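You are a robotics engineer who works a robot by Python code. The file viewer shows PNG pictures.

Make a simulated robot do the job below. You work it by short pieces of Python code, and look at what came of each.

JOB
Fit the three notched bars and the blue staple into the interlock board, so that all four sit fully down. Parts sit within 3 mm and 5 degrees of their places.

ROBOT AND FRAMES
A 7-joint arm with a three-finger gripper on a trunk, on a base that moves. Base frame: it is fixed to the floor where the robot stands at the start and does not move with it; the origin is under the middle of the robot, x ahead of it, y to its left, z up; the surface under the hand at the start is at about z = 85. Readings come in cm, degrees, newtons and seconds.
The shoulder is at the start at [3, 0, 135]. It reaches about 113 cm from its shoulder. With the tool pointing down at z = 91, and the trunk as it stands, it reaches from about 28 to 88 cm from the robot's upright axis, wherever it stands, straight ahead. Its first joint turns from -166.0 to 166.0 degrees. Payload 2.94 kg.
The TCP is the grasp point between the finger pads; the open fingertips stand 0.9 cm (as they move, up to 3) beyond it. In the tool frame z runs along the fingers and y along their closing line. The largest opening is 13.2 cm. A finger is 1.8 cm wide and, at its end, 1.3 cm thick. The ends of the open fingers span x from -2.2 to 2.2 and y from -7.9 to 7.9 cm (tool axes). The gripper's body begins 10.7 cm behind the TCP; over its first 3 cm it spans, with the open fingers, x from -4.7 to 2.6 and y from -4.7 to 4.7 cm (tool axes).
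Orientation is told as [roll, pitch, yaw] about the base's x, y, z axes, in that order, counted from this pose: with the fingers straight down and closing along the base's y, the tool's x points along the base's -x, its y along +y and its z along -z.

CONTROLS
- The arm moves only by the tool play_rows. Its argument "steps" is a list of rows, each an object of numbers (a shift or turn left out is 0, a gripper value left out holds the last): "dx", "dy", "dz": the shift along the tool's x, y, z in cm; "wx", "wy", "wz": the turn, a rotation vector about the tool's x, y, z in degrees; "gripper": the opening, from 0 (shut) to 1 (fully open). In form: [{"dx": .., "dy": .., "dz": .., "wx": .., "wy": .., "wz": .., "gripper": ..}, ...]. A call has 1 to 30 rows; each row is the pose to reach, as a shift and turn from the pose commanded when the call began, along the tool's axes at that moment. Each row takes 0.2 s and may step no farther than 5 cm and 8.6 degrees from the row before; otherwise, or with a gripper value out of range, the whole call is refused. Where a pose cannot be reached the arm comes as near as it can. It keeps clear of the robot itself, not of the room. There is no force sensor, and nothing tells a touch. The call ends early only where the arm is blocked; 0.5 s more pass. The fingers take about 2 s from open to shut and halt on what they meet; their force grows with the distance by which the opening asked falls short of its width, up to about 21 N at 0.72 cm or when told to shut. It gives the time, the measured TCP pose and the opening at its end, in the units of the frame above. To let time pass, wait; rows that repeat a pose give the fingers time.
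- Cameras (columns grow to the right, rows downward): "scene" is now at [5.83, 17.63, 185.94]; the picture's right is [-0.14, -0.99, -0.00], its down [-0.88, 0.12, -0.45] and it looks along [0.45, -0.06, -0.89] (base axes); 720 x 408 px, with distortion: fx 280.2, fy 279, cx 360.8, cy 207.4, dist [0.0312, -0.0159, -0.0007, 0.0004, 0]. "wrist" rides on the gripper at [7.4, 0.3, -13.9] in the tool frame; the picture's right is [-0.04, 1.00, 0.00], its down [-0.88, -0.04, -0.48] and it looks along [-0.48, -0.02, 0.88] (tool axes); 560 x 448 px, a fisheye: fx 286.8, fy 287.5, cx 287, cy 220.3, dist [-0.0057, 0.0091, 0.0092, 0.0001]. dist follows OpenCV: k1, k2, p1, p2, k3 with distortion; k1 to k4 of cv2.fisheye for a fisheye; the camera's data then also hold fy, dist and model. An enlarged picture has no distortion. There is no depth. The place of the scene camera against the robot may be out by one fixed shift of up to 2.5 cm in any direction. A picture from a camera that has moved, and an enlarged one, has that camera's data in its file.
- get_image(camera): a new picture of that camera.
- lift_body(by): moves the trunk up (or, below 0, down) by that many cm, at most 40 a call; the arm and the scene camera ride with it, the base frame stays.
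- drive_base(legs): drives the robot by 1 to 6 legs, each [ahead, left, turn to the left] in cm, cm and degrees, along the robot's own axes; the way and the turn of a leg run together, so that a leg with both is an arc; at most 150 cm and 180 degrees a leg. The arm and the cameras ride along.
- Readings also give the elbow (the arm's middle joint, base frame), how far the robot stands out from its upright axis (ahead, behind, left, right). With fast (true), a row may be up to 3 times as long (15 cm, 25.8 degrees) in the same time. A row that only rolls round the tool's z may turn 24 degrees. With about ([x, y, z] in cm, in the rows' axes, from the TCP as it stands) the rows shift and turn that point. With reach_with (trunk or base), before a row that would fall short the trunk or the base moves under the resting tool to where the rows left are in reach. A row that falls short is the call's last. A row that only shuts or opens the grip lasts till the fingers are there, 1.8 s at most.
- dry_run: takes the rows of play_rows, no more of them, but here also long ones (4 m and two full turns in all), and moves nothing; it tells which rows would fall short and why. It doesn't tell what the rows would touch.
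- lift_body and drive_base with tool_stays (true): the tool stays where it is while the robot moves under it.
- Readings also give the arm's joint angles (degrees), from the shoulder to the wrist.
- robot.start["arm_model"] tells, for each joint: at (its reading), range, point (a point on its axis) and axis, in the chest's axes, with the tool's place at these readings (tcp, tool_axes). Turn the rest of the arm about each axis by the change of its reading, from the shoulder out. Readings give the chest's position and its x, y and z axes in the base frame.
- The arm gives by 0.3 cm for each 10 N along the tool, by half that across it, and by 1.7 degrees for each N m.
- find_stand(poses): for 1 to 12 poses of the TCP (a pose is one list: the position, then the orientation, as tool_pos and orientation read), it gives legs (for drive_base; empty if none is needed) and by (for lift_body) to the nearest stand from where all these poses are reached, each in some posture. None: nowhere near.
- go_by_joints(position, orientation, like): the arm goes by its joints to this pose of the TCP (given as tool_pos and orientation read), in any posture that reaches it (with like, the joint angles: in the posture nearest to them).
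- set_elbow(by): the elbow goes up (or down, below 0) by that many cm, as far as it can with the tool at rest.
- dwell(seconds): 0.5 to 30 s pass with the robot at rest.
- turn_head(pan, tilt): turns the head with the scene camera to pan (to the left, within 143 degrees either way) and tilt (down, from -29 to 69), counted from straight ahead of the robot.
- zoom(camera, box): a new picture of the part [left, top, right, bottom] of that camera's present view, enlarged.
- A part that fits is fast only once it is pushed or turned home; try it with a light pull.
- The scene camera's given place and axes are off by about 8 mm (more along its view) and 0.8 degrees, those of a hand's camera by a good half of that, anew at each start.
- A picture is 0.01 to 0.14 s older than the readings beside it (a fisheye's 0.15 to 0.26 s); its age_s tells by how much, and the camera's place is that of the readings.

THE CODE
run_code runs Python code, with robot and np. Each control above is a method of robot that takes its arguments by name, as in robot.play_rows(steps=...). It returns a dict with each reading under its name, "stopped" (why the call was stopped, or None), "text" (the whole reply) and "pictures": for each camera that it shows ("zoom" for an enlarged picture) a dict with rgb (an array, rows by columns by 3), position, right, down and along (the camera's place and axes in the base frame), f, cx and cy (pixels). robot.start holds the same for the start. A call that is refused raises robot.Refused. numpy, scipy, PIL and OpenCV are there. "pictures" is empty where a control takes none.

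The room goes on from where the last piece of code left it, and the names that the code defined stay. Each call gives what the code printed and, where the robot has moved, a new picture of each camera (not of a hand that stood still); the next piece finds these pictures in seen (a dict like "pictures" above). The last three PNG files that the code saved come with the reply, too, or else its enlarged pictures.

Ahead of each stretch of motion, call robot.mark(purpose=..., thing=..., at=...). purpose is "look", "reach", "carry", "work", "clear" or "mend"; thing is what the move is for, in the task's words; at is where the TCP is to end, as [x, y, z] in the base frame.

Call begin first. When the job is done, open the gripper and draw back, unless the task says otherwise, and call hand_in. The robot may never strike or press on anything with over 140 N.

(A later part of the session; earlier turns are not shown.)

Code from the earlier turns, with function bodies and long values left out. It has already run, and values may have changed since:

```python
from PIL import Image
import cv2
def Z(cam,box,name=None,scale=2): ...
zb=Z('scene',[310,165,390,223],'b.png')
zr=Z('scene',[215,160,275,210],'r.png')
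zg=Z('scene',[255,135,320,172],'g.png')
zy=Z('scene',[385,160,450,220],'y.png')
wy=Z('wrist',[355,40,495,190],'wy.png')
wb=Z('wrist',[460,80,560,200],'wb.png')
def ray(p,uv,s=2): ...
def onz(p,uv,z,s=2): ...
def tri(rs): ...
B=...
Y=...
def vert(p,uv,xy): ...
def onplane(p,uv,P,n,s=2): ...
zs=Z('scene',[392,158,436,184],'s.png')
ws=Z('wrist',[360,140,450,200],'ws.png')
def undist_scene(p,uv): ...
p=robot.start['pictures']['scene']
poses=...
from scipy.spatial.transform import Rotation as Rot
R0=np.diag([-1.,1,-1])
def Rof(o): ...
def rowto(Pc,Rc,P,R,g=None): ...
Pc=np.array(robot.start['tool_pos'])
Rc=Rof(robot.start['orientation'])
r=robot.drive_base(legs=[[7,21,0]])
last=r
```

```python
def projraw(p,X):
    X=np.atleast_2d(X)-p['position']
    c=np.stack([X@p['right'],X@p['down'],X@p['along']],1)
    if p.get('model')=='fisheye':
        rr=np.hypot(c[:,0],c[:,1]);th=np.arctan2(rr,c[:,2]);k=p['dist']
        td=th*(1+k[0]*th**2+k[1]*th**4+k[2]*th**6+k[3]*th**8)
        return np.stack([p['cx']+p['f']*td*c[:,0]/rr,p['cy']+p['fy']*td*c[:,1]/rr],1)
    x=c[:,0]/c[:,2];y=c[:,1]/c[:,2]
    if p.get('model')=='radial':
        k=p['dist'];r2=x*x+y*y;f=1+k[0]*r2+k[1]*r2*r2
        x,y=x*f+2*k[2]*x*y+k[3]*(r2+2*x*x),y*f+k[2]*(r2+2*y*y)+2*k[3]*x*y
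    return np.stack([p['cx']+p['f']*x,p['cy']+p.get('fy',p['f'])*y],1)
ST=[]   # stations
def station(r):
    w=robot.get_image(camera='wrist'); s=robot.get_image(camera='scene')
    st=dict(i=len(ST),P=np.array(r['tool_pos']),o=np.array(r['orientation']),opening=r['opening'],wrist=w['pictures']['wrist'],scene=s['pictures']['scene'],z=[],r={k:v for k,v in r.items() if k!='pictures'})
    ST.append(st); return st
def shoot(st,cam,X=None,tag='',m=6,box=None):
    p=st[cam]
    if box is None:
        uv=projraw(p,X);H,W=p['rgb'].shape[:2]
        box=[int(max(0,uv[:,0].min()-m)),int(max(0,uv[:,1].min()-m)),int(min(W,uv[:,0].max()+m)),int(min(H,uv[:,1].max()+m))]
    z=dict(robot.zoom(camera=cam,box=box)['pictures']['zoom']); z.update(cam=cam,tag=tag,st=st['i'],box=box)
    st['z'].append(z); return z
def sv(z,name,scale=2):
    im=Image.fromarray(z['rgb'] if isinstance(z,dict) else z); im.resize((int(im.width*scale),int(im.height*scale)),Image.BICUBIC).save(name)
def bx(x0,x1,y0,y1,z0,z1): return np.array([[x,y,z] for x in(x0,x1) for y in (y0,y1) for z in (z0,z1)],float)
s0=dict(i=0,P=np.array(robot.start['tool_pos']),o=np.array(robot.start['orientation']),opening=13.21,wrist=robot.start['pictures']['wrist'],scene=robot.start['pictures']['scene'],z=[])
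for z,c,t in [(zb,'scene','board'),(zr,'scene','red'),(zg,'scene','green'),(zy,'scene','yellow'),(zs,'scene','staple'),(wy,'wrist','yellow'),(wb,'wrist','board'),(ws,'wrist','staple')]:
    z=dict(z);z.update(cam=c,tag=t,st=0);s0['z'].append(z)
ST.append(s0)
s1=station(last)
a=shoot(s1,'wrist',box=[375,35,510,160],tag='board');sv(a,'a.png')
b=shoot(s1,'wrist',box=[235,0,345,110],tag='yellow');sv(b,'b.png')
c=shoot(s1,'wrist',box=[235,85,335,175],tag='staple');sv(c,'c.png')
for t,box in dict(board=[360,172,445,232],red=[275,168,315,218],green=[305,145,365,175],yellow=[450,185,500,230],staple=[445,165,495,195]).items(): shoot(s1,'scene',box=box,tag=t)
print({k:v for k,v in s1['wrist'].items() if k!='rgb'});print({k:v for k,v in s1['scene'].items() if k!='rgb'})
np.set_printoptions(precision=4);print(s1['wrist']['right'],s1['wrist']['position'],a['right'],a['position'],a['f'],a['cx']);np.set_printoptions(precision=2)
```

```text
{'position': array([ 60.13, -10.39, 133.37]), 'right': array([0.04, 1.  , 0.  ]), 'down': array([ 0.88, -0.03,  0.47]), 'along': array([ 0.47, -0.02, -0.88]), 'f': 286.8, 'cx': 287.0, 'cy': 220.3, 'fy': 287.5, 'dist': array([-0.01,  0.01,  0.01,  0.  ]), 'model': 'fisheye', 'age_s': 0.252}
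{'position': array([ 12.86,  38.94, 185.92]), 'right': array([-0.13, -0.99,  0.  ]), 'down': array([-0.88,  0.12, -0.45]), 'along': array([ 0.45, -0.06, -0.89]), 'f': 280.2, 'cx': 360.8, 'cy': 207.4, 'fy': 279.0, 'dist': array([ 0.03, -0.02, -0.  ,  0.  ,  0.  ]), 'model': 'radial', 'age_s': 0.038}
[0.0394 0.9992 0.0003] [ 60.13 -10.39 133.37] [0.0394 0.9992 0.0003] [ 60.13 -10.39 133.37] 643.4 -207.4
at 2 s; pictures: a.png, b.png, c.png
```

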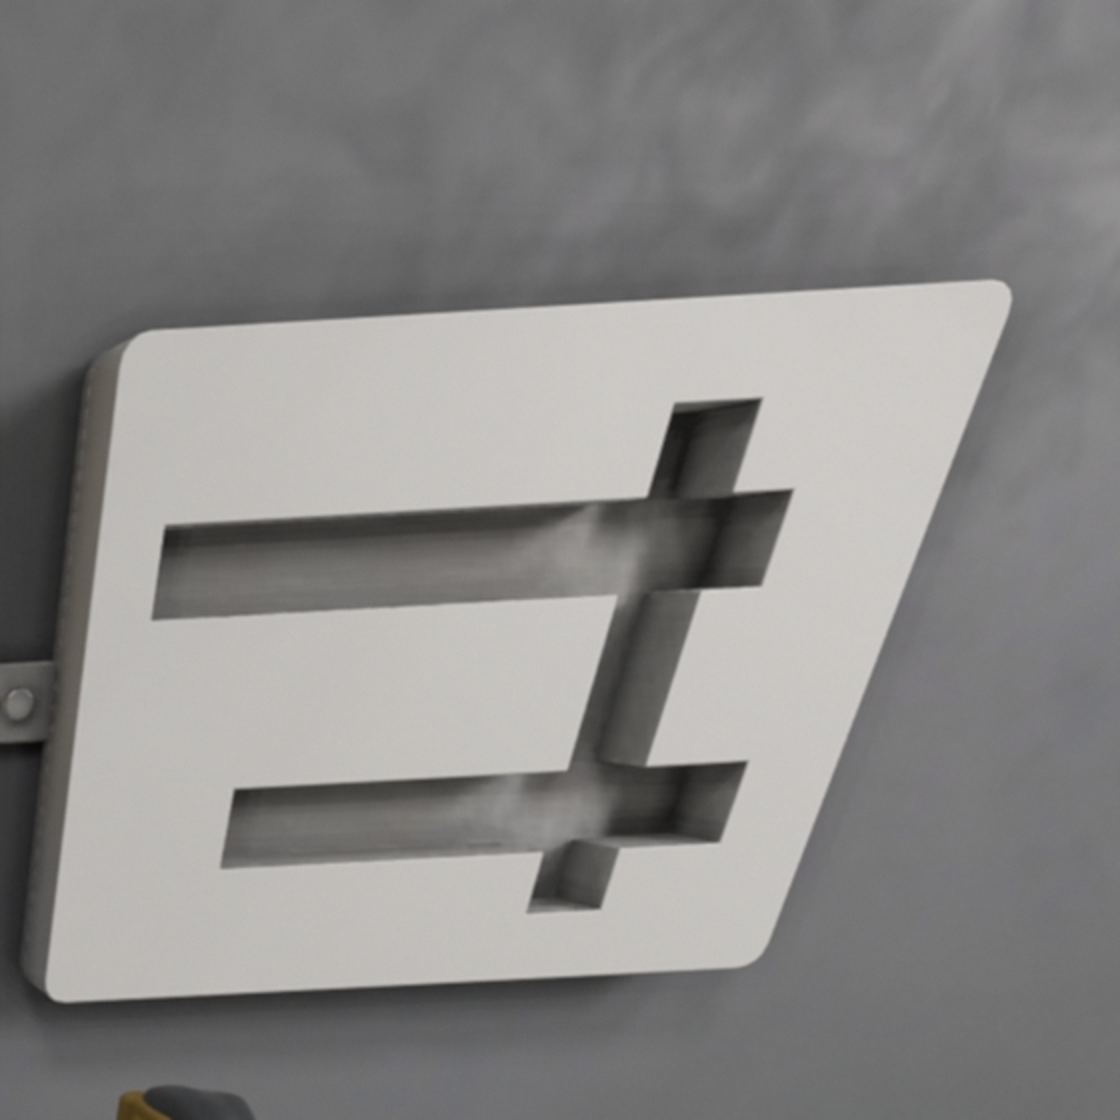

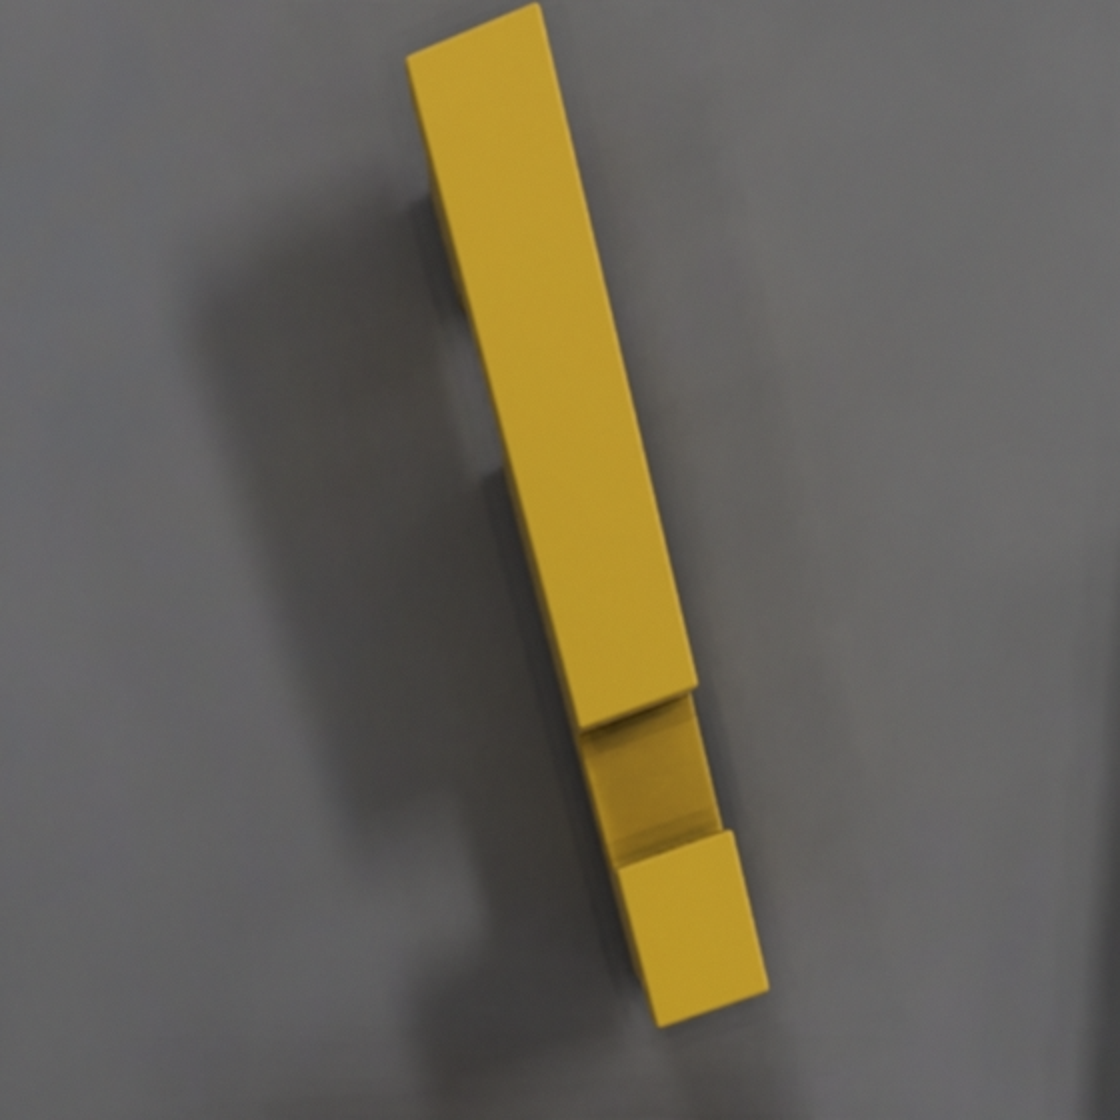

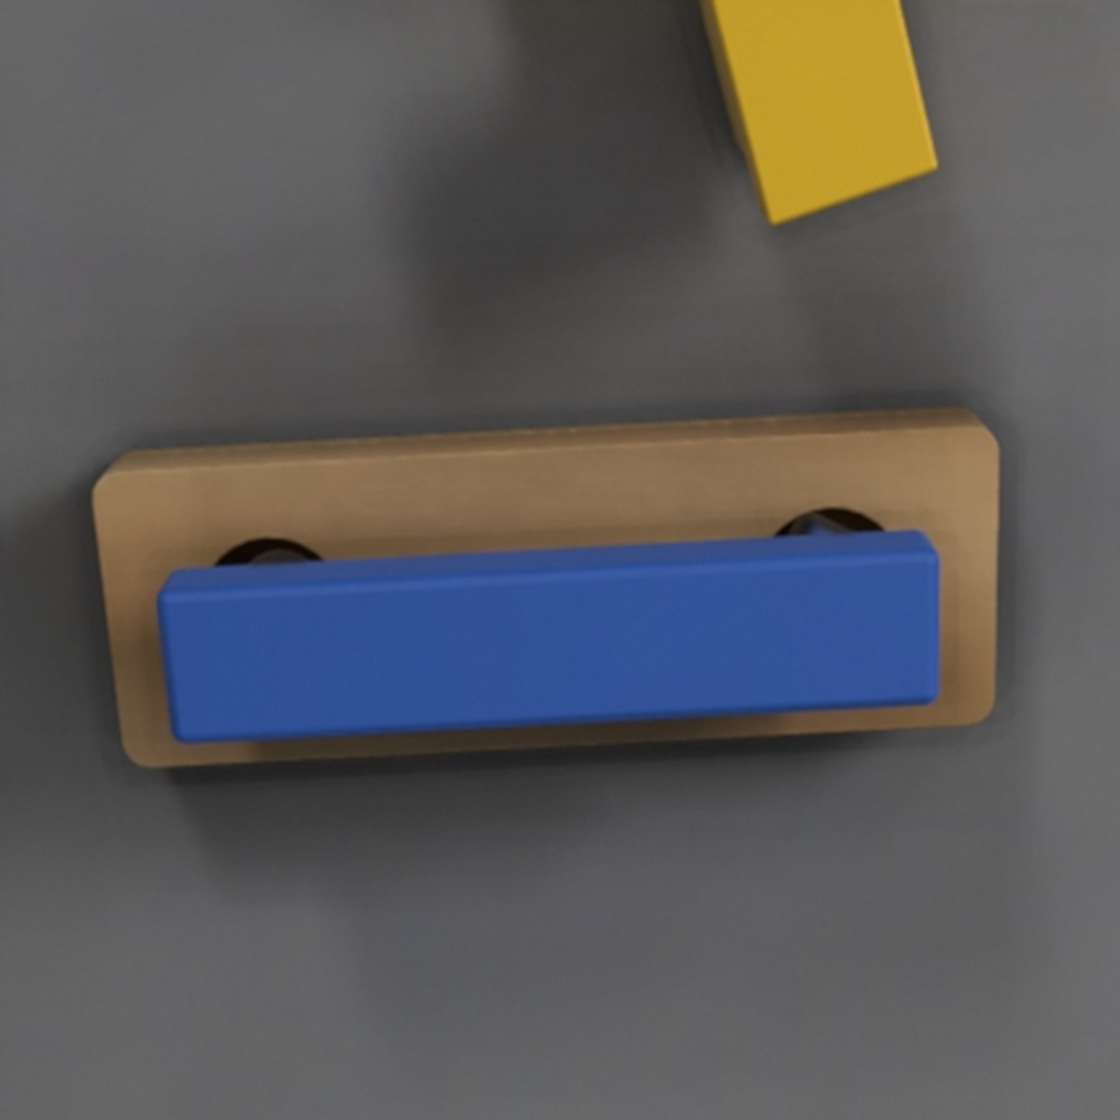

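```python
from scipy.spatial.transform import Slerp
CMD=dict(P=np.array(last['tool_pos']),R=Rof(last['orientation']),g=1.0)
def play(poses,**kw):
    # poses: list of (P,R,g) absolute, commanded frame
    global last
    rows=[rowto(CMD['P'],CMD['R'],P,R,g) for P,R,g in poses]
    r=robot.play_rows(steps=rows,**kw); last=r
    CMD['P']=np.array(poses[-1][0],float);CMD['R']=poses[-1][1]
    if poses[-1][2] is not None: CMD['g']=poses[-1][2]
    print('t',r['t'],'pos',r['tool_pos'],'ori',r['orientation'],'open',r['opening'],'stopped',r['stopped'],'| cmd',CMD['P'],'j',r['joint angles'],'chest',r['chest position'])
    if r['stopped']: print(r['text'])
    return r
def line(P,R,g=None,step=4.0,ang=7.5,P0=None,R0_=None,g0=None,ease=True,nmin=1):
    P0=CMD['P'] if P0 is None else P0; Ra=CMD['R'] if R0_ is None else R0_; g0=CMD['g'] if g0 is None else g0
    P=np.array(P,float); w=Rot.from_matrix(Ra.T@R).as_rotvec()
    n=max(nmin,int(np.ceil(max(np.linalg.norm(P-P0)/step,np.degrees(np.linalg.norm(w))/ang))))
    ts=np.arange(1,n+1)/n
    if ease and n>=3:
        v=np.ones(n+1);v[0]=v[-1]=0.5;ts=np.cumsum(v)/v.sum()
    return [(P0+(P-P0)*t,Ra@Rot.from_rotvec(w*t).as_matrix(),None if g is None else g0+(g-g0)*t) for t in ts]
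robot.mark(purpose='reach',thing='red notched bar',at=[70.4,56.5,92])
play(line([68.5,16,110],Rof([0,0,-3]),g=0.55))
s2=station(last)
a=shoot(s2,'wrist',bx(52,72,2,29,87,90),tag='board');sv(a,'a.png')
```

```text
t 4.5 pos [68.49, 16.23, 110.14] ori [-0.4, -0.1, -3.0] open 7.3 stopped None | cmd [ 68.5  16.  110. ] j [5.0, 23.6, 26.2, 91.3, -0.5, 38.6, -1.5] chest [7.78, 21.25, 134.9]
at 4 s; pictures: scene, wrist, a.png
```

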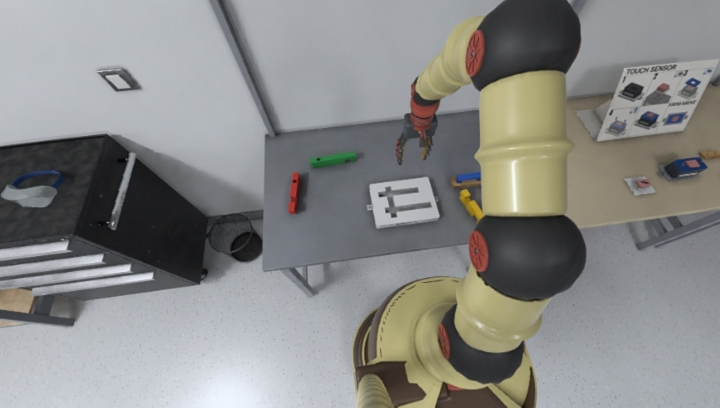

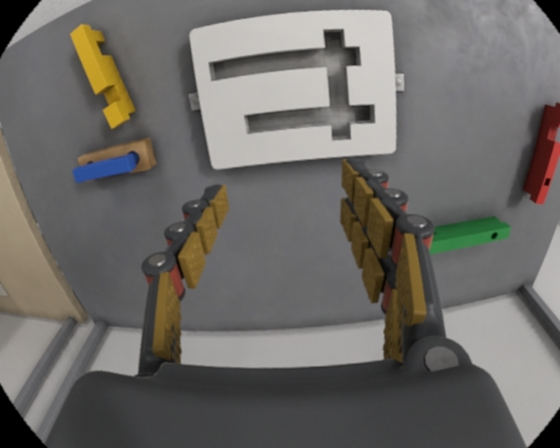

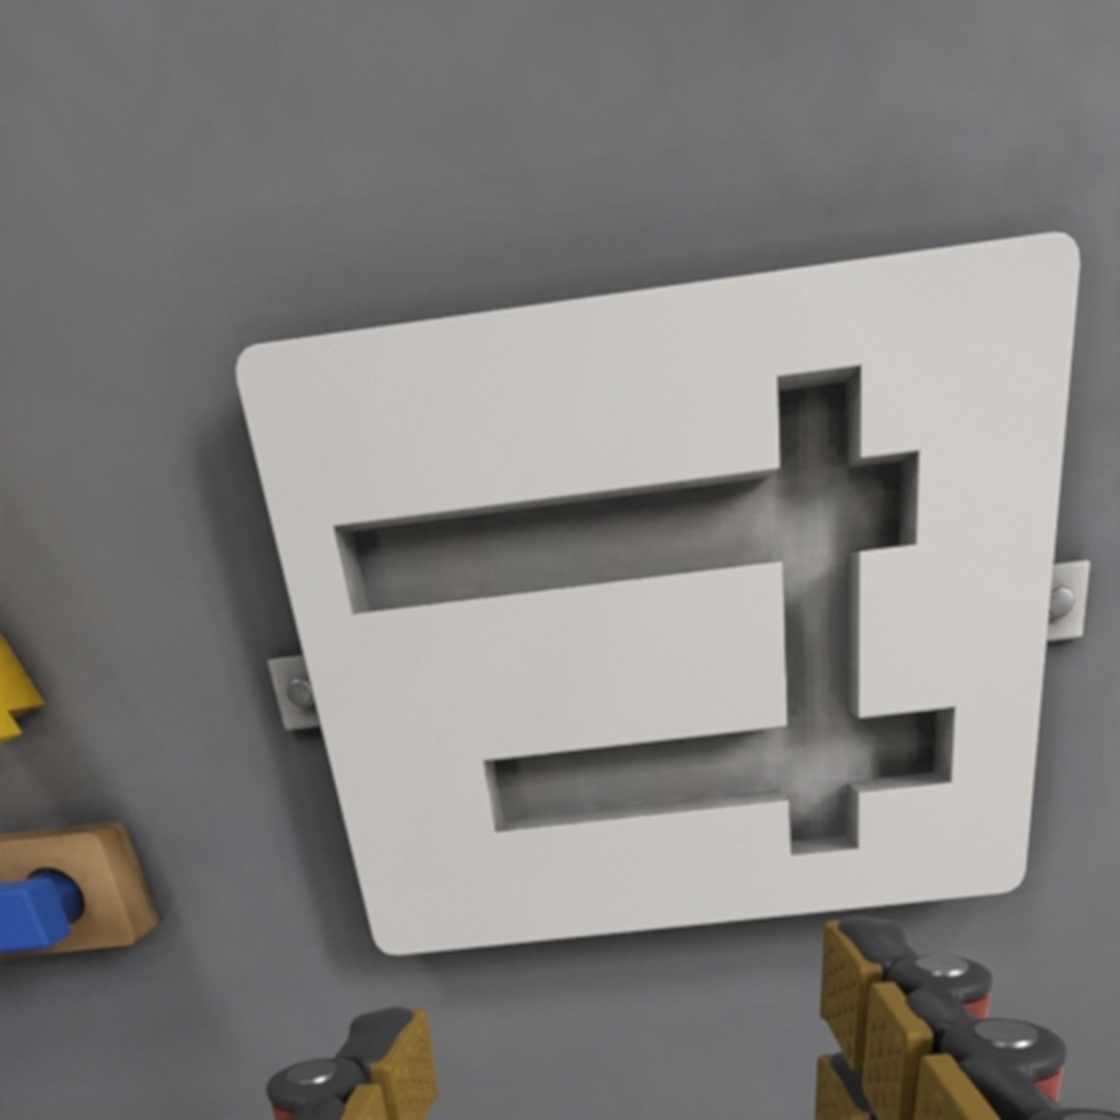

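```python
w=robot.get_image(camera='wrist');print(w['text'],w['pictures']['wrist']['position'],s2['wrist']['position'],last['pictures'].get('wrist',{}).get('position'))
shoot(s2,'wrist',box=[195,40,300,145],tag='board');shoot(s2,'wrist',box=[285,20,400,150],tag='board')
a=shoot(s2,'wrist',box=[60,20,150,135],tag='yellow')
b=shoot(s2,'wrist',box=[68,125,160,195],tag='staple');sv(b,'a.png')
shoot(s2,'wrist',box=[425,200,520,270],tag='green');shoot(s2,'wrist',box=[510,95,560,210],tag='red')
c=shoot(s2,'scene',box=[385,105,450,170],tag='hand');sv(c,'b.png')
d=shoot(s2,'wrist',box=[130,140,450,380],tag='hand');sv(d,'c.png')
```

```text
taken [ 61.1   16.97 123.99] [ 61.1   16.97 123.99] None
at 4 s; pictures: a.png, b.png, c.png
```

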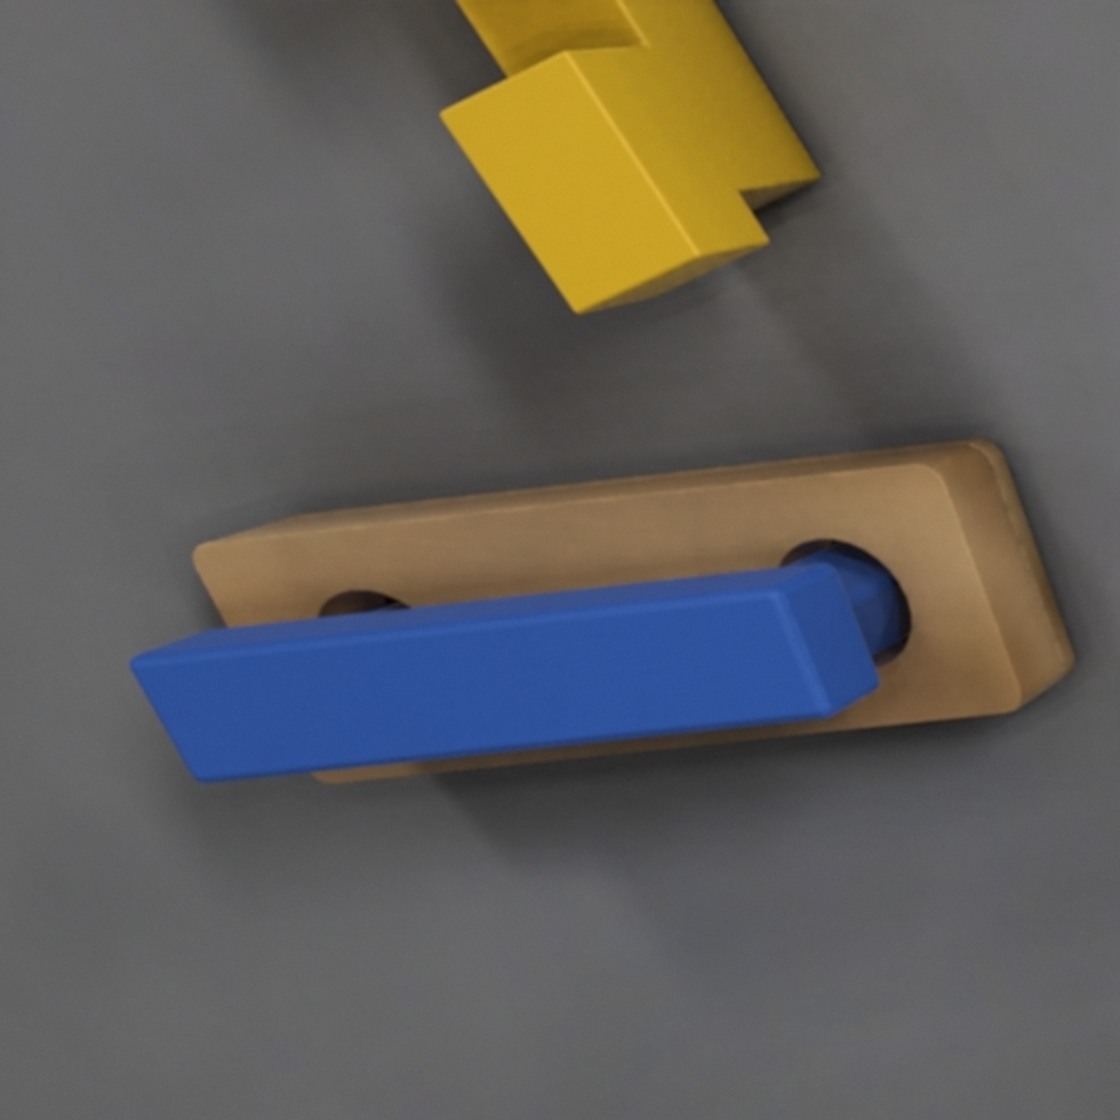

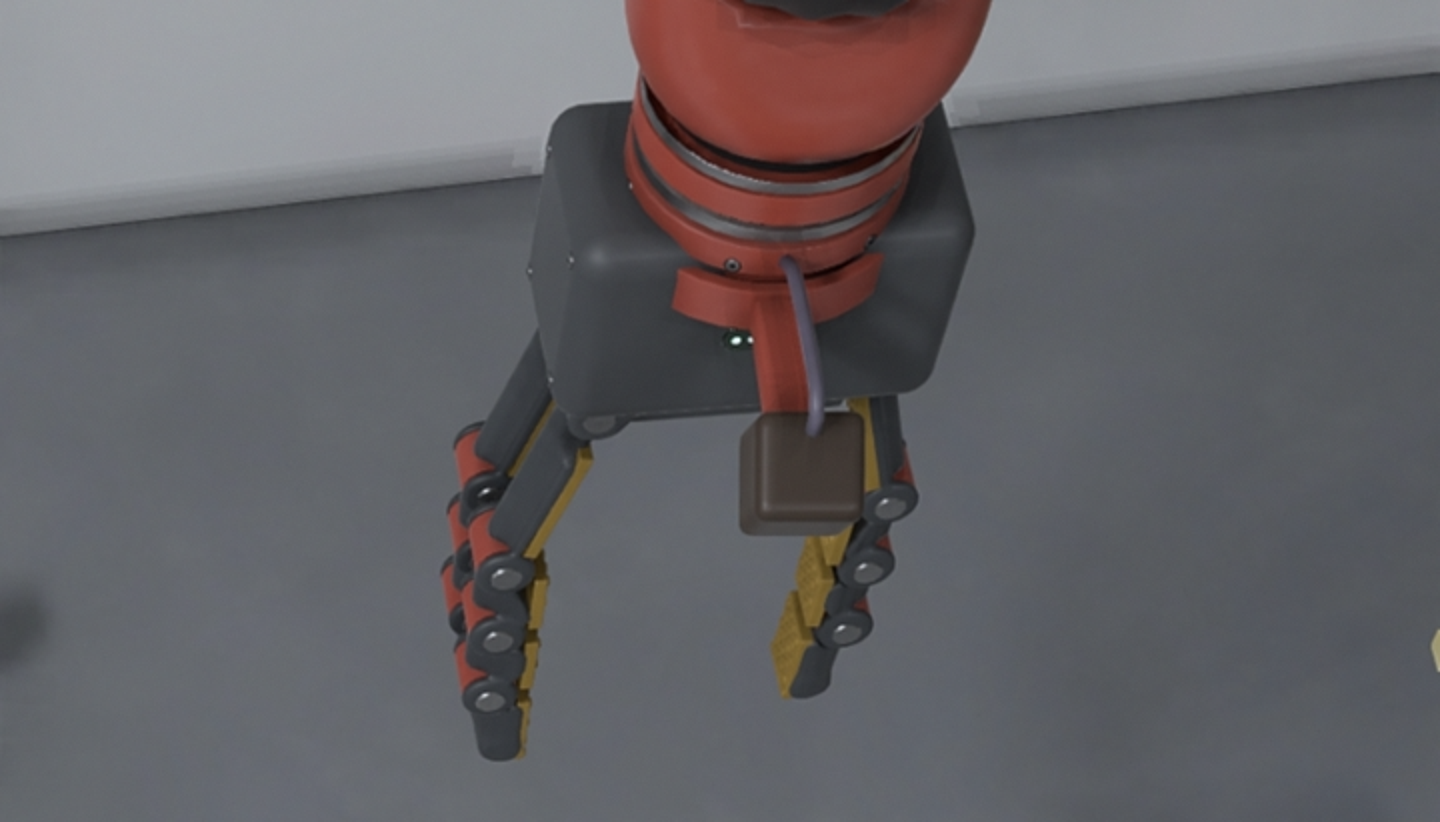

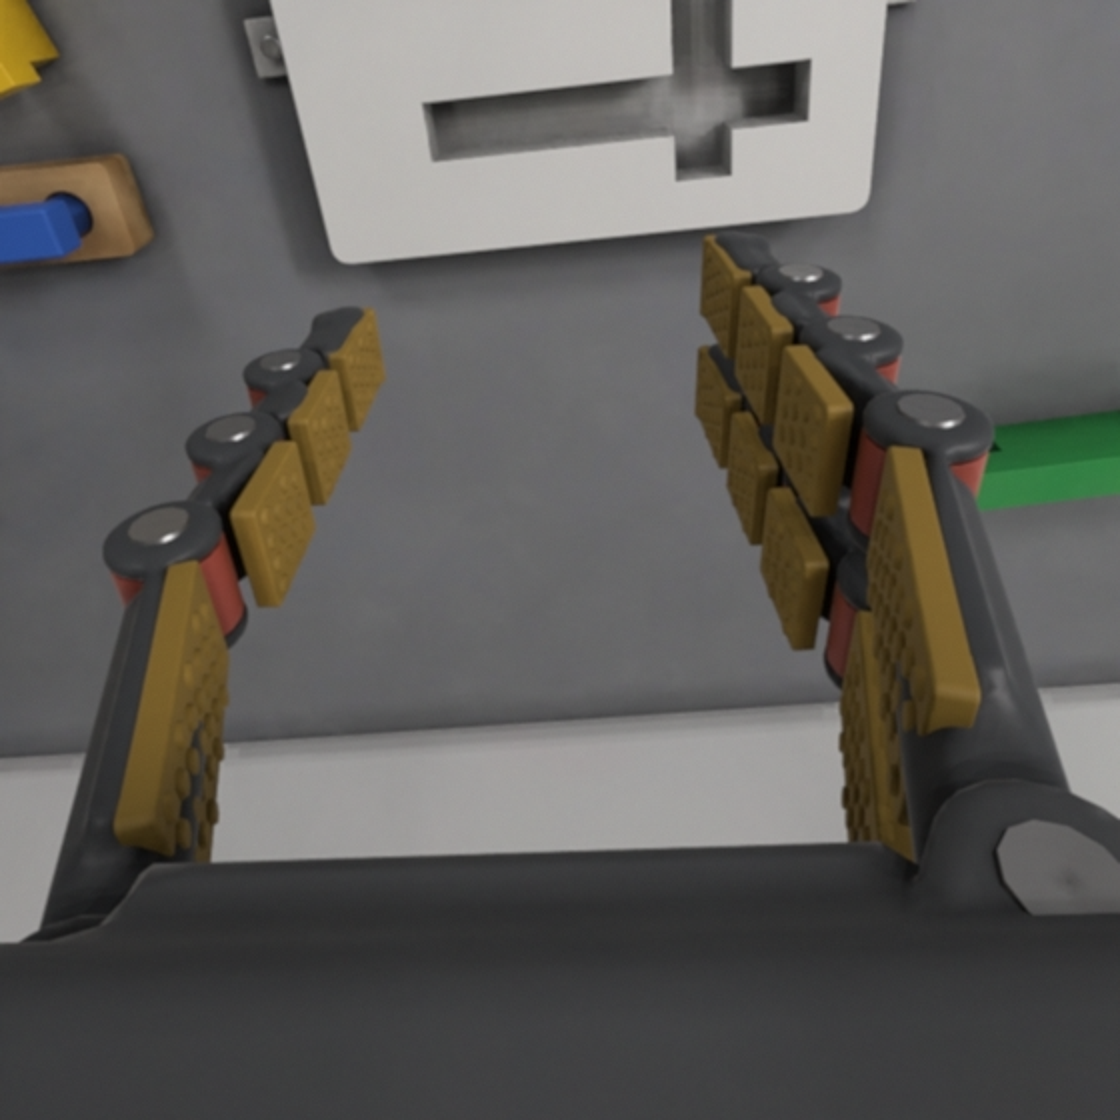

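```python
from scipy.ndimage import map_coordinates, gaussian_filter
from scipy.optimize import least_squares
from PIL import ImageDraw
def rv(w): return Rot.from_rotvec(np.radians(w)).as_matrix()
def camR(p):
    M=np.stack([p['right'],p['down'],p['along']],1);U,_,Vt=np.linalg.svd(M);return U@Vt
PAR={};SIG={};PRI={}
def par(n,v,s):
    PAR[n]=np.array(v,float).ravel();PRI[n]=PAR[n].copy();SIG[n]=np.broadcast_to(np.array(s,float),PAR[n].shape).copy()
par('wm',[0]*6,[.4,.4,.4,.5,.5,.5]);par('sm',[0]*6,[2,2,2,1,1,1])
par('tz',[86],5)
def stpar(i):
    if 'w%d'%i not in PAR:
        par('w%d'%i,[0]*6,[.03]*3+[.05]*3);par('s%d'%i,[0]*6,[.05]*3+[.05]*3)
def campose(z,Q):
    R=camR(z);k='w' if z['cam']=='wrist' else 's'
    m=Q[k+'m'];n=Q[k+'%d'%z['st']]
    return z['position']+R@m[:3]+n[:3], rv(n[3:])@R@rv(m[3:])
def proj(z,X,Q):
    o,R=campose(z,Q);c=(X-o)@R
    return np.stack([z['cx']+z['f']*c[:,0]/c[:,2],z['cy']+z['f']*c[:,1]/c[:,2]],1)
# board: frame origin at crossing of slot F centre and slot C centre, top face z=0
par('board',[65.7,20.8,88.5,0,0,0],[3,3,3,.1,.1,3])
# w(F), w(N), w(C), xN, F y0,y1, N y0,y1, C x0,x1, outline x0,x1,y0,y1
par('board_d',[2.35,2.35,2.35,-7.15,-11.6,4.35,-15,2.95,-10.55,3.05,-13.3,5.1,-17.2,7.2],1)
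def m_board(Q):
    wF,wN,wC,xN,f0,f1,n0,n1,c0,c1,x0,x1,y0,y1=Q['board_d'];a=wF/2;b=wN/2;c=wC/2
    pts=[(c1,-c),(c1,c),(a,c),(a,f1),(-a,f1),(-a,c),(xN+b,c),(xN+b,n1),(xN-b,n1),(xN-b,c),(c0,c),(c0,-c),(xN-b,-c),(xN-b,n0),(xN+b,n0),(xN+b,-c),(-a,-c),(-a,f0),(a,f0),(a,-c)]
    E=[[(*pts[i],0),(*pts[(i+1)%20],0)] for i in range(20)]
    r=1.0
    E+=[[(x0,y0+r,0),(x0,y1-r,0)],[(x1,y0+r,0),(x1,y1-r,0)],[(x0+r,y0,0),(x1-r,y0,0)],[(x0+r,y1,0),(x1-r,y1,0)]]
    return np.array(E,float),[]
# bars: origin at centre of lower body on the bottom, x along the bar
par('bar_d',[2.22,4.1,2.3,0.8,2.3],0.5)  # width, height, shoulder height, overhang, notch level
par('red_d',[15.6,2.4,4.9,-4.5,1.45],.6)  # L, notch s0,s1, hole s, hole size
par('yellow_d',[13.55,-4.6,-2.2,2.6,5.0],.6) # L, top notch, bottom notch
par('green_d',[17.45,4.7,7.15,-6.0,1.48],.6)
def m_bar(Q,name):
    w,H,hs,ov,hn=Q['bar_d'];d=Q[name+'_d'];L=d[0]/2
    tn={'red':d[1:3],'yellow':d[1:3]}.get(name);bn={'yellow':d[3:5],'green':d[1:3]}.get(name)
    pr=[(-L,0)]
    if bn is not None: pr+=[(bn[0],0),(bn[0],hn),(bn[1],hn),(bn[1],0)]
    pr+=[(L,0),(L,hs),(L+ov,hs),(L+ov,H)]
    if tn is not None: pr+=[(tn[1],H),(tn[1],hn),(tn[0],hn),(tn[0],H)]
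    pr+=[(-L-ov,H),(-L-ov,hs),(-L,hs)]
    E=[];n=len(pr)
    for i in range(n):
        a,b=pr[i],pr[(i+1)%n]
        for y in(-w/2,w/2):E.append([(a[0],y,a[1]),(b[0],y,b[1])])
        E.append([(a[0],-w/2,a[1]),(a[0],w/2,a[1])])
    if name=='red':
        s,h=d[3],d[4]/2;q=[(s-h,-h),(s+h,-h),(s+h,h),(s-h,h)]
        E+=[[(*q[i],H),(*q[(i+1)%4],H)] for i in range(4)]
    if name=='green':
        s,h=d[3],d[4]/2;t=np.arange(13)*np.pi/6
        for k in range(12):
            c=np.array([s+h*np.cos(t[k]),h*np.sin(t[k]),H]);u=np.array([-np.sin(t[k]),np.cos(t[k]),0])*0.06
            E.append([c-u,c+u])
    return np.array(E,float),[(np.array(pr),w)]
MODEL={'board':m_board}
for nme in('red','yellow','green'): MODEL[nme]=(lambda Q,nme=nme:m_bar(Q,nme))
par('red',[70.5,57,0,0,0,172.5],[3,3,.001,.001,.001,5]);par('yellow',[55.2,-10,0,0,0,195],[3,3,.001,.001,.001,5]);par('green',[84.7,40.5,0,0,0,-85.9],[3,3,.001,.001,.001,5])
ONTABLE={'red','yellow','green'}
def objpose(key,Q):
    v=Q[key];P=v[:3].copy()
    if key in ONTABLE:P[2]+=Q['tz'][0]
    return P,Rot.from_euler('xyz',v[3:],degrees=True).as_matrix()
def mname(key): return key.split('@')[0]
def inpoly(pr,x,z):
    c=np.zeros(x.shape,bool);n=len(pr)
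    for i in range(n):
        (x1,z1),(x2,z2)=pr[i],pr[(i+1)%n]
        if z1!=z2: c^=((z1>z)!=(z2>z))&(x<(x2-x1)*(z-z1)/(z2-z1)+x1)
    return c
def hidden(X,o,key,Q):
    P,R=objpose(key,Q);_,sol=MODEL[mname(key)](Q)
    Xl=(X-P)@R;ol=(o-P)@R;d=ol-Xl;d/=np.linalg.norm(d,axis=1)[:,None]
    t=np.r_[np.arange(0.05,1,0.05),np.arange(1,14,0.12)];S=Xl[:,None]+d[:,None]*t[None,:,None]
    h=np.zeros(len(X),bool)
    for pr,w in sol: h|=(inpoly(pr,S[...,0],S[...,2])&(abs(S[...,1])<w/2-1e-4)).any(1)
    return h
def world(key,Q,ei,t):
    E,_=MODEL[mname(key)](Q);P,R=objpose(key,Q)
    A=E[ei,0];B=E[ei,1]
    return (A+(B-A)*t[:,None])@R.T+P,(B-A)@R.T
def fingermask(z):
    return None
def match(z,key,Q,rng=6,thr=3.0,occ=(),sp=8,mask=None,edges=None):
    E,_=MODEL[mname(key)](Q);P,R=objpose(key,Q);o,Rc=campose(z,Q)
    EW=E@R.T+P;ei=[];ts=[]
    ok=((EW-o)@Rc)[...,2].min(1)>1
    a=proj(z,EW[:,0],Q);b=proj(z,EW[:,1],Q);ln=np.linalg.norm(b-a,axis=1);L3=np.linalg.norm(E[:,1]-E[:,0],axis=1)
    for i in range(len(E)):
        if not ok[i] or (edges is not None and i not in edges): continue
        if L3[i]<0.15: ei.append(i);ts.append(.5);continue
        if ln[i]<10: continue
        n=int(min(40,max(2,ln[i]/sp)));m=min(.3,max(4/ln[i],0.12/L3[i]))
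        ei+=[i]*n;ts+=list(np.linspace(m,1-m,n))
    if not ei: return None
    ei=np.array(ei);ts=np.array(ts);X,D=world(key,Q,ei,ts)
    uv=proj(z,X,Q);tn=proj(z,X+D*0.01,Q)-uv;tn/=np.linalg.norm(tn,axis=1)[:,None];nn=np.stack([-tn[:,1],tn[:,0]],1)
    H,W=z['rgb'].shape[:2];k=(uv[:,0]>rng+3)&(uv[:,0]<W-rng-4)&(uv[:,1]>rng+3)&(uv[:,1]<H-rng-4)
    for kk in (key,)+tuple(occ): k&=~hidden(X,o,kk,Q)
    if mask is not None: k&=~mask[np.clip(uv[:,1].astype(int),0,H-1),np.clip(uv[:,0].astype(int),0,W-1)]
    if k.sum()<3: return None
    ei,ts,uv,tn,nn=ei[k],ts[k],uv[k],tn[k],nn[k]
    if 'sm' not in z: z['sm']=gaussian_filter(z['rgb'].astype(np.float32),(0.8,0.8,0))
    s=np.arange(-rng-1,rng+1.01,0.25);prof=0
    for dt in(-1.5,0,1.5):
        pts=uv[:,None]+nn[:,None]*s[None,:,None]+tn[:,None]*dt
        prof=prof+np.stack([map_coordinates(z['sm'][...,c],[pts[...,1],pts[...,0]],order=1) for c in range(3)],-1)/3
    g=np.linalg.norm(prof[:,4:]-prof[:,:-4],axis=-1);sc=s[2:-2]
    g=gaussian_filter(g,(0,1.5))
    j=(g*np.exp(-0.5*(sc/(rng*0.8))**2)).argmax(1);ar=np.arange(len(j))
    for _ in range(8):
        j=np.clip(j,1,len(sc)-2);j=j+(g[ar,j+1]>g[ar,j])*1-(g[ar,j-1]>g[ar,j])*1
    k=(j>0)&(j<len(sc)-1);j=np.clip(j,1,len(sc)-2);k&=g[ar,j]>thr
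    den=g[ar,j-1]-2*g[ar,j]+g[ar,j+1];k&=den<0
    off=sc[j]+0.25*0.5*(g[ar,j-1]-g[ar,j+1])/np.minimum(den,-1e-6)
    if k.sum()<3:return None
    return dict(z=z,key=key,ei=ei[k],t=ts[k],uv=(uv+nn*off[:,None])[k],n=nn[k],g=g[ar,j][k])
def resid(m,Q):
    X,D=world(m['key'],Q,m['ei'],m['t']);return ((proj(m['z'],X,Q)-m['uv'])*m['n']).sum(1)
def deps(m):
    k='w' if m['z']['cam']=='wrist' else 's';nm=mname(m['key'])
    return {k+'m',k+'%d'%m['z']['st'],m['key'],nm+'_d','bar_d','tz'}
def solve(M,free,extra=None,it=6,sig=1.0,c=0.7):
    free=[f for f in free if f in PAR];idx={};n=0
    for f in free: idx[f]=slice(n,n+len(PAR[f]));n+=len(PAR[f])
    for _ in range(it):
        A=np.zeros((n,n));b=np.zeros(n)
        for f in free:
            A[idx[f],idx[f]]+=np.diag(1/SIG[f]**2);b[idx[f]]+=(PAR[f]-PRI[f])/SIG[f]**2
        for m in M:
            fn=m.get('fn') or (lambda Q,m=m:resid(m,Q))
            r=fn(PAR);dp=[f for f in (m.get('deps') or deps(m)) if f in idx];J=[];cols=[]
            for f in dp:
                for k in range(len(PAR[f])):
                    Q=dict(PAR);v=PAR[f].copy();v[k]+=1e-4;Q[f]=v;J.append((fn(Q)-r)/1e-4);cols.append(idx[f].start+k)
            if not J: continue
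            J=np.array(J).T
            w=np.full(len(r),m['w']) if 'w' in m else 1/(1+(r/c)**2)/sig**2
            A[np.ix_(cols,cols)]+=J.T@(J*w[:,None]);b[cols]+=J.T@(w*r)
        dx=-np.linalg.solve(A,b)
        for f in free:PAR[f]=PAR[f]+dx[idx[f]]
    C=np.sqrt(np.diag(np.linalg.inv(A)));return {f:C[idx[f]] for f in free}
def overlay(z,keys,name=None,scale=2,M=None,occ=()):
    im=Image.fromarray(z['rgb']).resize((z['rgb'].shape[1]*scale,z['rgb'].shape[0]*scale),Image.BICUBIC);d=ImageDraw.Draw(im)
    o,Rc=campose(z,PAR)
    for key in keys:
        E,_=MODEL[mname(key)](PAR);ei=np.repeat(np.arange(len(E)),25);t=np.tile(np.linspace(0,1,25),len(E))
        X,_=world(key,PAR,ei,t);h=((X-o)@Rc)[:,2]<1
        for kk in set(list(keys)+list(occ)):h|=hidden(X,o,kk,PAR)
        for u,v in (proj(z,X[~h],PAR)+.5)*scale-.5: d.ellipse([u-1,v-1,u+1,v+1],fill=(255,0,255) if key=='board' else (0,255,255))
    if name: im.save(name)
    return im
def sheet(ims,name,cols=3,h=560):
    ims=[i.resize((int(i.width*h/i.height),h),Image.LANCZOS) for i in ims];w=max(i.width for i in ims)
    S=Image.new('RGB',(w*cols,h*((len(ims)+cols-1)//cols)))
    for k,i in enumerate(ims):S.paste(i,(k%cols*w,k//cols*h))
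    S.save(name)
for i in range(3):stpar(i)
def ptobs(z,key,locfn,uv):
    uv=(np.array(uv,float)+.5)/2-.5
    def fn(Q):
        P,R=objpose(key,Q);return (proj(z,np.array(locfn(Q))@R.T+P,Q)-uv).ravel()
    return dict(fn=fn,deps=deps(dict(z=z,key=key)),w=1.0)
def bcorn(Q):
    E,_=m_board(Q);return E[[3,4,18,17,7,8,14,13,1,0,10,11],0]
def Zs(st,cam,tag): return [z for z in ST[st]['z'] if z['cam']==cam and z['tag']==tag]
PM=[ptobs(Zs(0,'scene','board')[0],'board',bcorn,[v[0] for v in B.values()]),ptobs(Zs(0,'wrist','board')[0],'board',bcorn,[v[1] for v in B.values()]),
ptobs(Zs(1,'wrist','board')[0],'board',bcorn,[(720,842),(748,761),(220,868),(234,789),(762,586),(794,489),(152,620),(165,525),(601,909),(527,913),(763,398),(674,403)]),
ptobs(Zs(2,'wrist','board')[0],'board',bcorn,[(951,781),(955,708),(496,831),(484,760),(916,544),(919,451),(354,613),(334,526),(858,848),(791,854),(861,365),(777,376)])]
def ycorn(Q):
    w,H,hs,ov,hn=Q['bar_d'];d=Q['yellow_d'];L=d[0]/2+ov
    return [(x,y,H) for x in(-L,d[1],d[2],L) for y in(-w/2,w/2)]
PM+=[ptobs(Zs(0,'scene','yellow')[0],'yellow',ycorn,[v[0] for v in Y.values()]),ptobs(Zs(0,'wrist','yellow')[0],'yellow',ycorn,[v[1] for v in Y.values()]),
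ptobs(Zs(1,'wrist','yellow')[0],'yellow',ycorn,[(770,989),(659,1027),(733,829),(618,868),(698,684),(580,730),(540,2),(406,57)])]
def rcorn(Q):
    w,H,hs,ov,hn=Q['bar_d'];d=Q['red_d'];L=d[0]/2+ov
    return [(x,y,H) for x in(-L,d[1],d[2],L) for y in(-w/2,w/2)]+[(-d[0]/2,w/2,0),(d[0]/2,w/2,0)]
def gcorn(Q):
    w,H,hs,ov,hn=Q['bar_d'];d=Q['green_d'];L=d[0]/2+ov
    return [(x,y,H) for x in(-L,L) for y in(w/2,-w/2)]+[(-d[0]/2,-w/2,0),(d[1],-w/2,0),(d[2],-w/2,0),(d[0]/2,-w/2,0),(-L,-w/2,hs),(d[1],-w/2,hn)]
PM+=[ptobs(Zs(0,'scene','red')[0],'red',rcorn,[(670,87),(758,86),(584,465),(677,464),(563,557),(655,555),(531,697),(626,697),(814,207),(702,749)]),
ptobs(Zs(0,'scene','green')[0],'green',gcorn,[(103,373),(107,466),(1104,209),(1114,301),(219,590),(910,474),(1037,453),(1116,439),(138,523),(885,401)])]
C=solve(PM,list(PAR))
for k in PAR:print(k,PAR[k],C[k])
print([round(float(np.std(m['fn'](PAR))),2) for m in PM])
```

```text
wm [-0.28 -0.05  0.01 -0.3   0.02  0.35] [0.37 0.38 0.38 0.17 0.09 0.1 ]
sm [-0.93  1.35 -2.59  0.05 -0.85  0.47] [0.66 0.66 0.46 0.28 0.27 0.13]
tz [84.38] [0.4]
board [66.58 22.84 87.37  0.01 -0.01  0.22] [0.39 0.38 0.4  0.09 0.09 0.12]
board_d [  2.48   2.5    2.52  -7.57 -12.16   4.58 -15.68   3.08 -11.14   3.27 -13.3    5.1  -17.2    7.2 ] [0.03 0.03 0.03 0.03 0.04 0.03 0.04 0.03 0.03 0.03 1.   1.   1.   1.  ]
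bar_d [2.37 4.33 2.47 0.84 2.41] [0.02 0.04 0.07 0.03 0.07]
red_d [16.54  2.46  5.12 -4.5   1.45] [0.09 0.05 0.05 0.6  0.6 ]
yellow_d [14.24 -4.91 -2.35  2.6   5.  ] [0.07 0.03 0.02 0.6  0.6 ]
green_d [18.48  4.99  7.61 -6.    1.48] [0.07 0.04 0.05 0.6  0.6 ]
red [ 72.47  61.73   0.     0.    -0.   172.47] [0.42 0.41 0.   0.   0.   0.27]
yellow [ 55.44  -8.98  -0.    -0.    -0.   194.88] [0.39 0.38 0.   0.   0.   0.14]
green [ 87.42  44.26   0.     0.    -0.   -86.69] [0.42 0.39 0.   0.   0.   0.2 ]
w0 [ 0.01  0.02  0.    0.02 -0.01  0.02] [0.03 0.03 0.03 0.04 0.05 0.04]
s0 [-0.  0.  0.  0. -0. -0.] [0.05 0.05 0.05 0.05 0.05 0.05]
w1 [-0.   -0.02  0.   -0.02 -0.   -0.02] [0.03 0.03 0.03 0.04 0.04 0.04]
s1 [0. 0. 0. 0. 0. 0.] [0.05 0.05 0.05 0.05 0.05 0.05]
w2 [-0.    0.   -0.01  0.    0.01 -0.  ] [0.03 0.03 0.03 0.05 0.05 0.05]
s2 [0. 0. 0. 0. 0. 0.] [0.05 0.05 0.05 0.05 0.05 0.05]
[0.34, 0.32, 0.22, 0.24, 0.54, 0.27, 0.51, 0.39, 0.32]
at 4 s; pictures: none, as the robot has not moved
```

```python
PAR['board_d'][10:]=[-14,5.4,-18,7.6]
PAR['yellow_d'][3:]=[2.7,5.2];PAR['red_d'][3:]=[-4.8,1.55];PAR['green_d'][3:]=[-6.3,1.55]
z=Zs(2,'wrist','board')[0];o,Rc=campose(z,PAR);P,R=objpose('board',PAR)
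def back(z,uv,key,zl=0,s=2):
    o,Rc=campose(z,PAR);P,R=objpose(key,PAR);u=(np.array(uv)+.5)/s-.5
    d=R.T@Rc@np.array([(u[0]-z['cx'])/z['f'],(u[1]-z['cy'])/z['f'],1]);ol=R.T@(o-P);return ol+d*(zl-ol[2])/d[2]
q=[back(z,uv,'board') for uv in [(650,287),(700,924),(305,650),(1055,550)]];print(q)
PAR['board_d'][10:]=[q[0][0],q[1][0],q[2][1],q[3][1]]
print(back(Zs(0,'scene','red')[0],(683,224),'red',4.33),back(Zs(0,'scene','green')[0],(293,388),'green',4.33))
PAR['red_d'][3]=back(Zs(0,'scene','red')[0],(683,224),'red',4.33)[0];PAR['green_d'][3]=back(Zs(0,'scene','green')[0],(293,388),'green',4.33)[0]
for k in PAR:
    if k.endswith('_d') or k in('board','red','green','yellow','tz'):PRI[k]=PAR[k].copy()
PRI['board'][3:5]=0;
for k in ONTABLE:PRI[k][2:5]=0
VIEWS=[(z,z['tag']) for st in ST for z in st['z'] if z['tag'] in MODEL]
def allmatch(rng,V=None):
    M=[]
    for v in (V or VIEWS):
        m=match(v[0],v[1],PAR,rng=rng,**(v[2] if len(v)>2 else {}))
        if m:M.append(m)
    return M
for rng in (6,3,2):
    M=allmatch(rng);C=solve(M,list(PAR),it=3)
np.set_printoptions(precision=3)
for k in PAR:print(k,PAR[k],C[k])
for m in M:print(m['z']['st'],m['z']['cam'],m['key'],len(m['t']),round(float(np.median(abs(resid(m,PAR)))),2))
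sheet([overlay(z,[k]) for z,k in VIEWS if z['cam']=='wrist'],'a.png',cols=4,h=480)
sheet([overlay(z,[k]) for z,k in VIEWS if z['cam']=='scene'],'b.png',cols=2,h=450)
```

```text
[array([-13.65,  -4.93,   0.  ]), array([ 5.58, -4.86,  0.  ]), array([ -5.39, -17.61,   0.  ]), array([-5.66,  7.6 ,  0.  ])]
[-4.79 -0.02  4.33] [-6.34  0.01  4.33]
wm [-0.007 -0.283 -0.107 -0.334 -0.013  0.347] [0.369 0.374 0.382 0.049 0.046 0.069]
sm [-1.051  1.066 -2.674 -0.166 -0.901  0.438] [0.403 0.387 0.409 0.052 0.064 0.073]
tz [84.46] [0.389]
board [66.352 23.039 87.431 -0.016  0.086  0.215] [0.368 0.369 0.389 0.033 0.05  0.073]
board_d [  2.526   2.536   2.524  -7.559 -12.138   4.595 -15.661   3.083 -11.142   3.273 -13.601   5.541 -17.615   7.547] [0.006 0.005 0.007 0.009 0.015 0.012 0.018 0.01  0.014 0.012 0.015 0.009 0.018 0.01 ]
bar_d [2.393 4.379 2.505 0.816 2.46 ] [0.004 0.007 0.012 0.006 0.011]
red_d [16.563  2.504  5.037 -4.781  1.527] [0.024 0.009 0.012 0.014 0.017]
yellow_d [14.244 -4.895 -2.337  2.642  5.206] [0.019 0.009 0.009 0.014 0.014]
green_d [18.548  4.996  7.559 -6.301  1.54 ] [0.025 0.016 0.016 0.013 0.015]
red [ 72.153  61.881   0.      0.     -0.    172.412] [0.374 0.376 0.001 0.001 0.001 0.082]
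yellow [ 55.221  -8.75   -0.      0.     -0.    194.891] [0.37  0.37  0.001 0.001 0.001 0.077]
green [ 87.034  44.414  -0.      0.     -0.    -86.682] [0.366 0.367 0.001 0.001 0.001 0.078]
w0 [ 0.014  0.062 -0.006  0.047 -0.03   0.056] [0.028 0.027 0.026 0.034 0.04  0.031]
s0 [ 0.018 -0.009  0.015 -0.016  0.027 -0.023] [0.042 0.045 0.041 0.037 0.037 0.036]
w1 [-0.012 -0.091  0.064  0.056 -0.015 -0.027] [0.026 0.023 0.023 0.034 0.037 0.031]
s1 [-0.019  0.01  -0.014  0.018 -0.027  0.023] [0.042 0.045 0.041 0.037 0.037 0.036]
w2 [-0.001  0.028 -0.059 -0.099  0.047 -0.033] [0.029 0.029 0.023 0.034 0.04  0.03 ]
s2 [0. 0. 0. 0. 0. 0.] [0.05 0.05 0.05 0.05 0.05 0.05]
0 scene board 325 0.11
0 scene red 179 0.19
0 scene green 195 0.32
0 scene yellow 137 0.21
0 wrist yellow 159 0.17
0 wrist board 323 0.09
1 wrist board 347 0.13
1 wrist yellow 212 0.15
1 scene board 324 0.08
1 scene red 181 0.18
1 scene green 189 0.33
1 scene yellow 203 0.25
2 wrist board 321 0.12
2 wrist board 178 0.11
2 wrist board 268 0.1
2 wrist yellow 251 0.45
2 wrist green 145 0.31
2 wrist red 270 0.32
at 4 s; pictures: a.png, b.png
```

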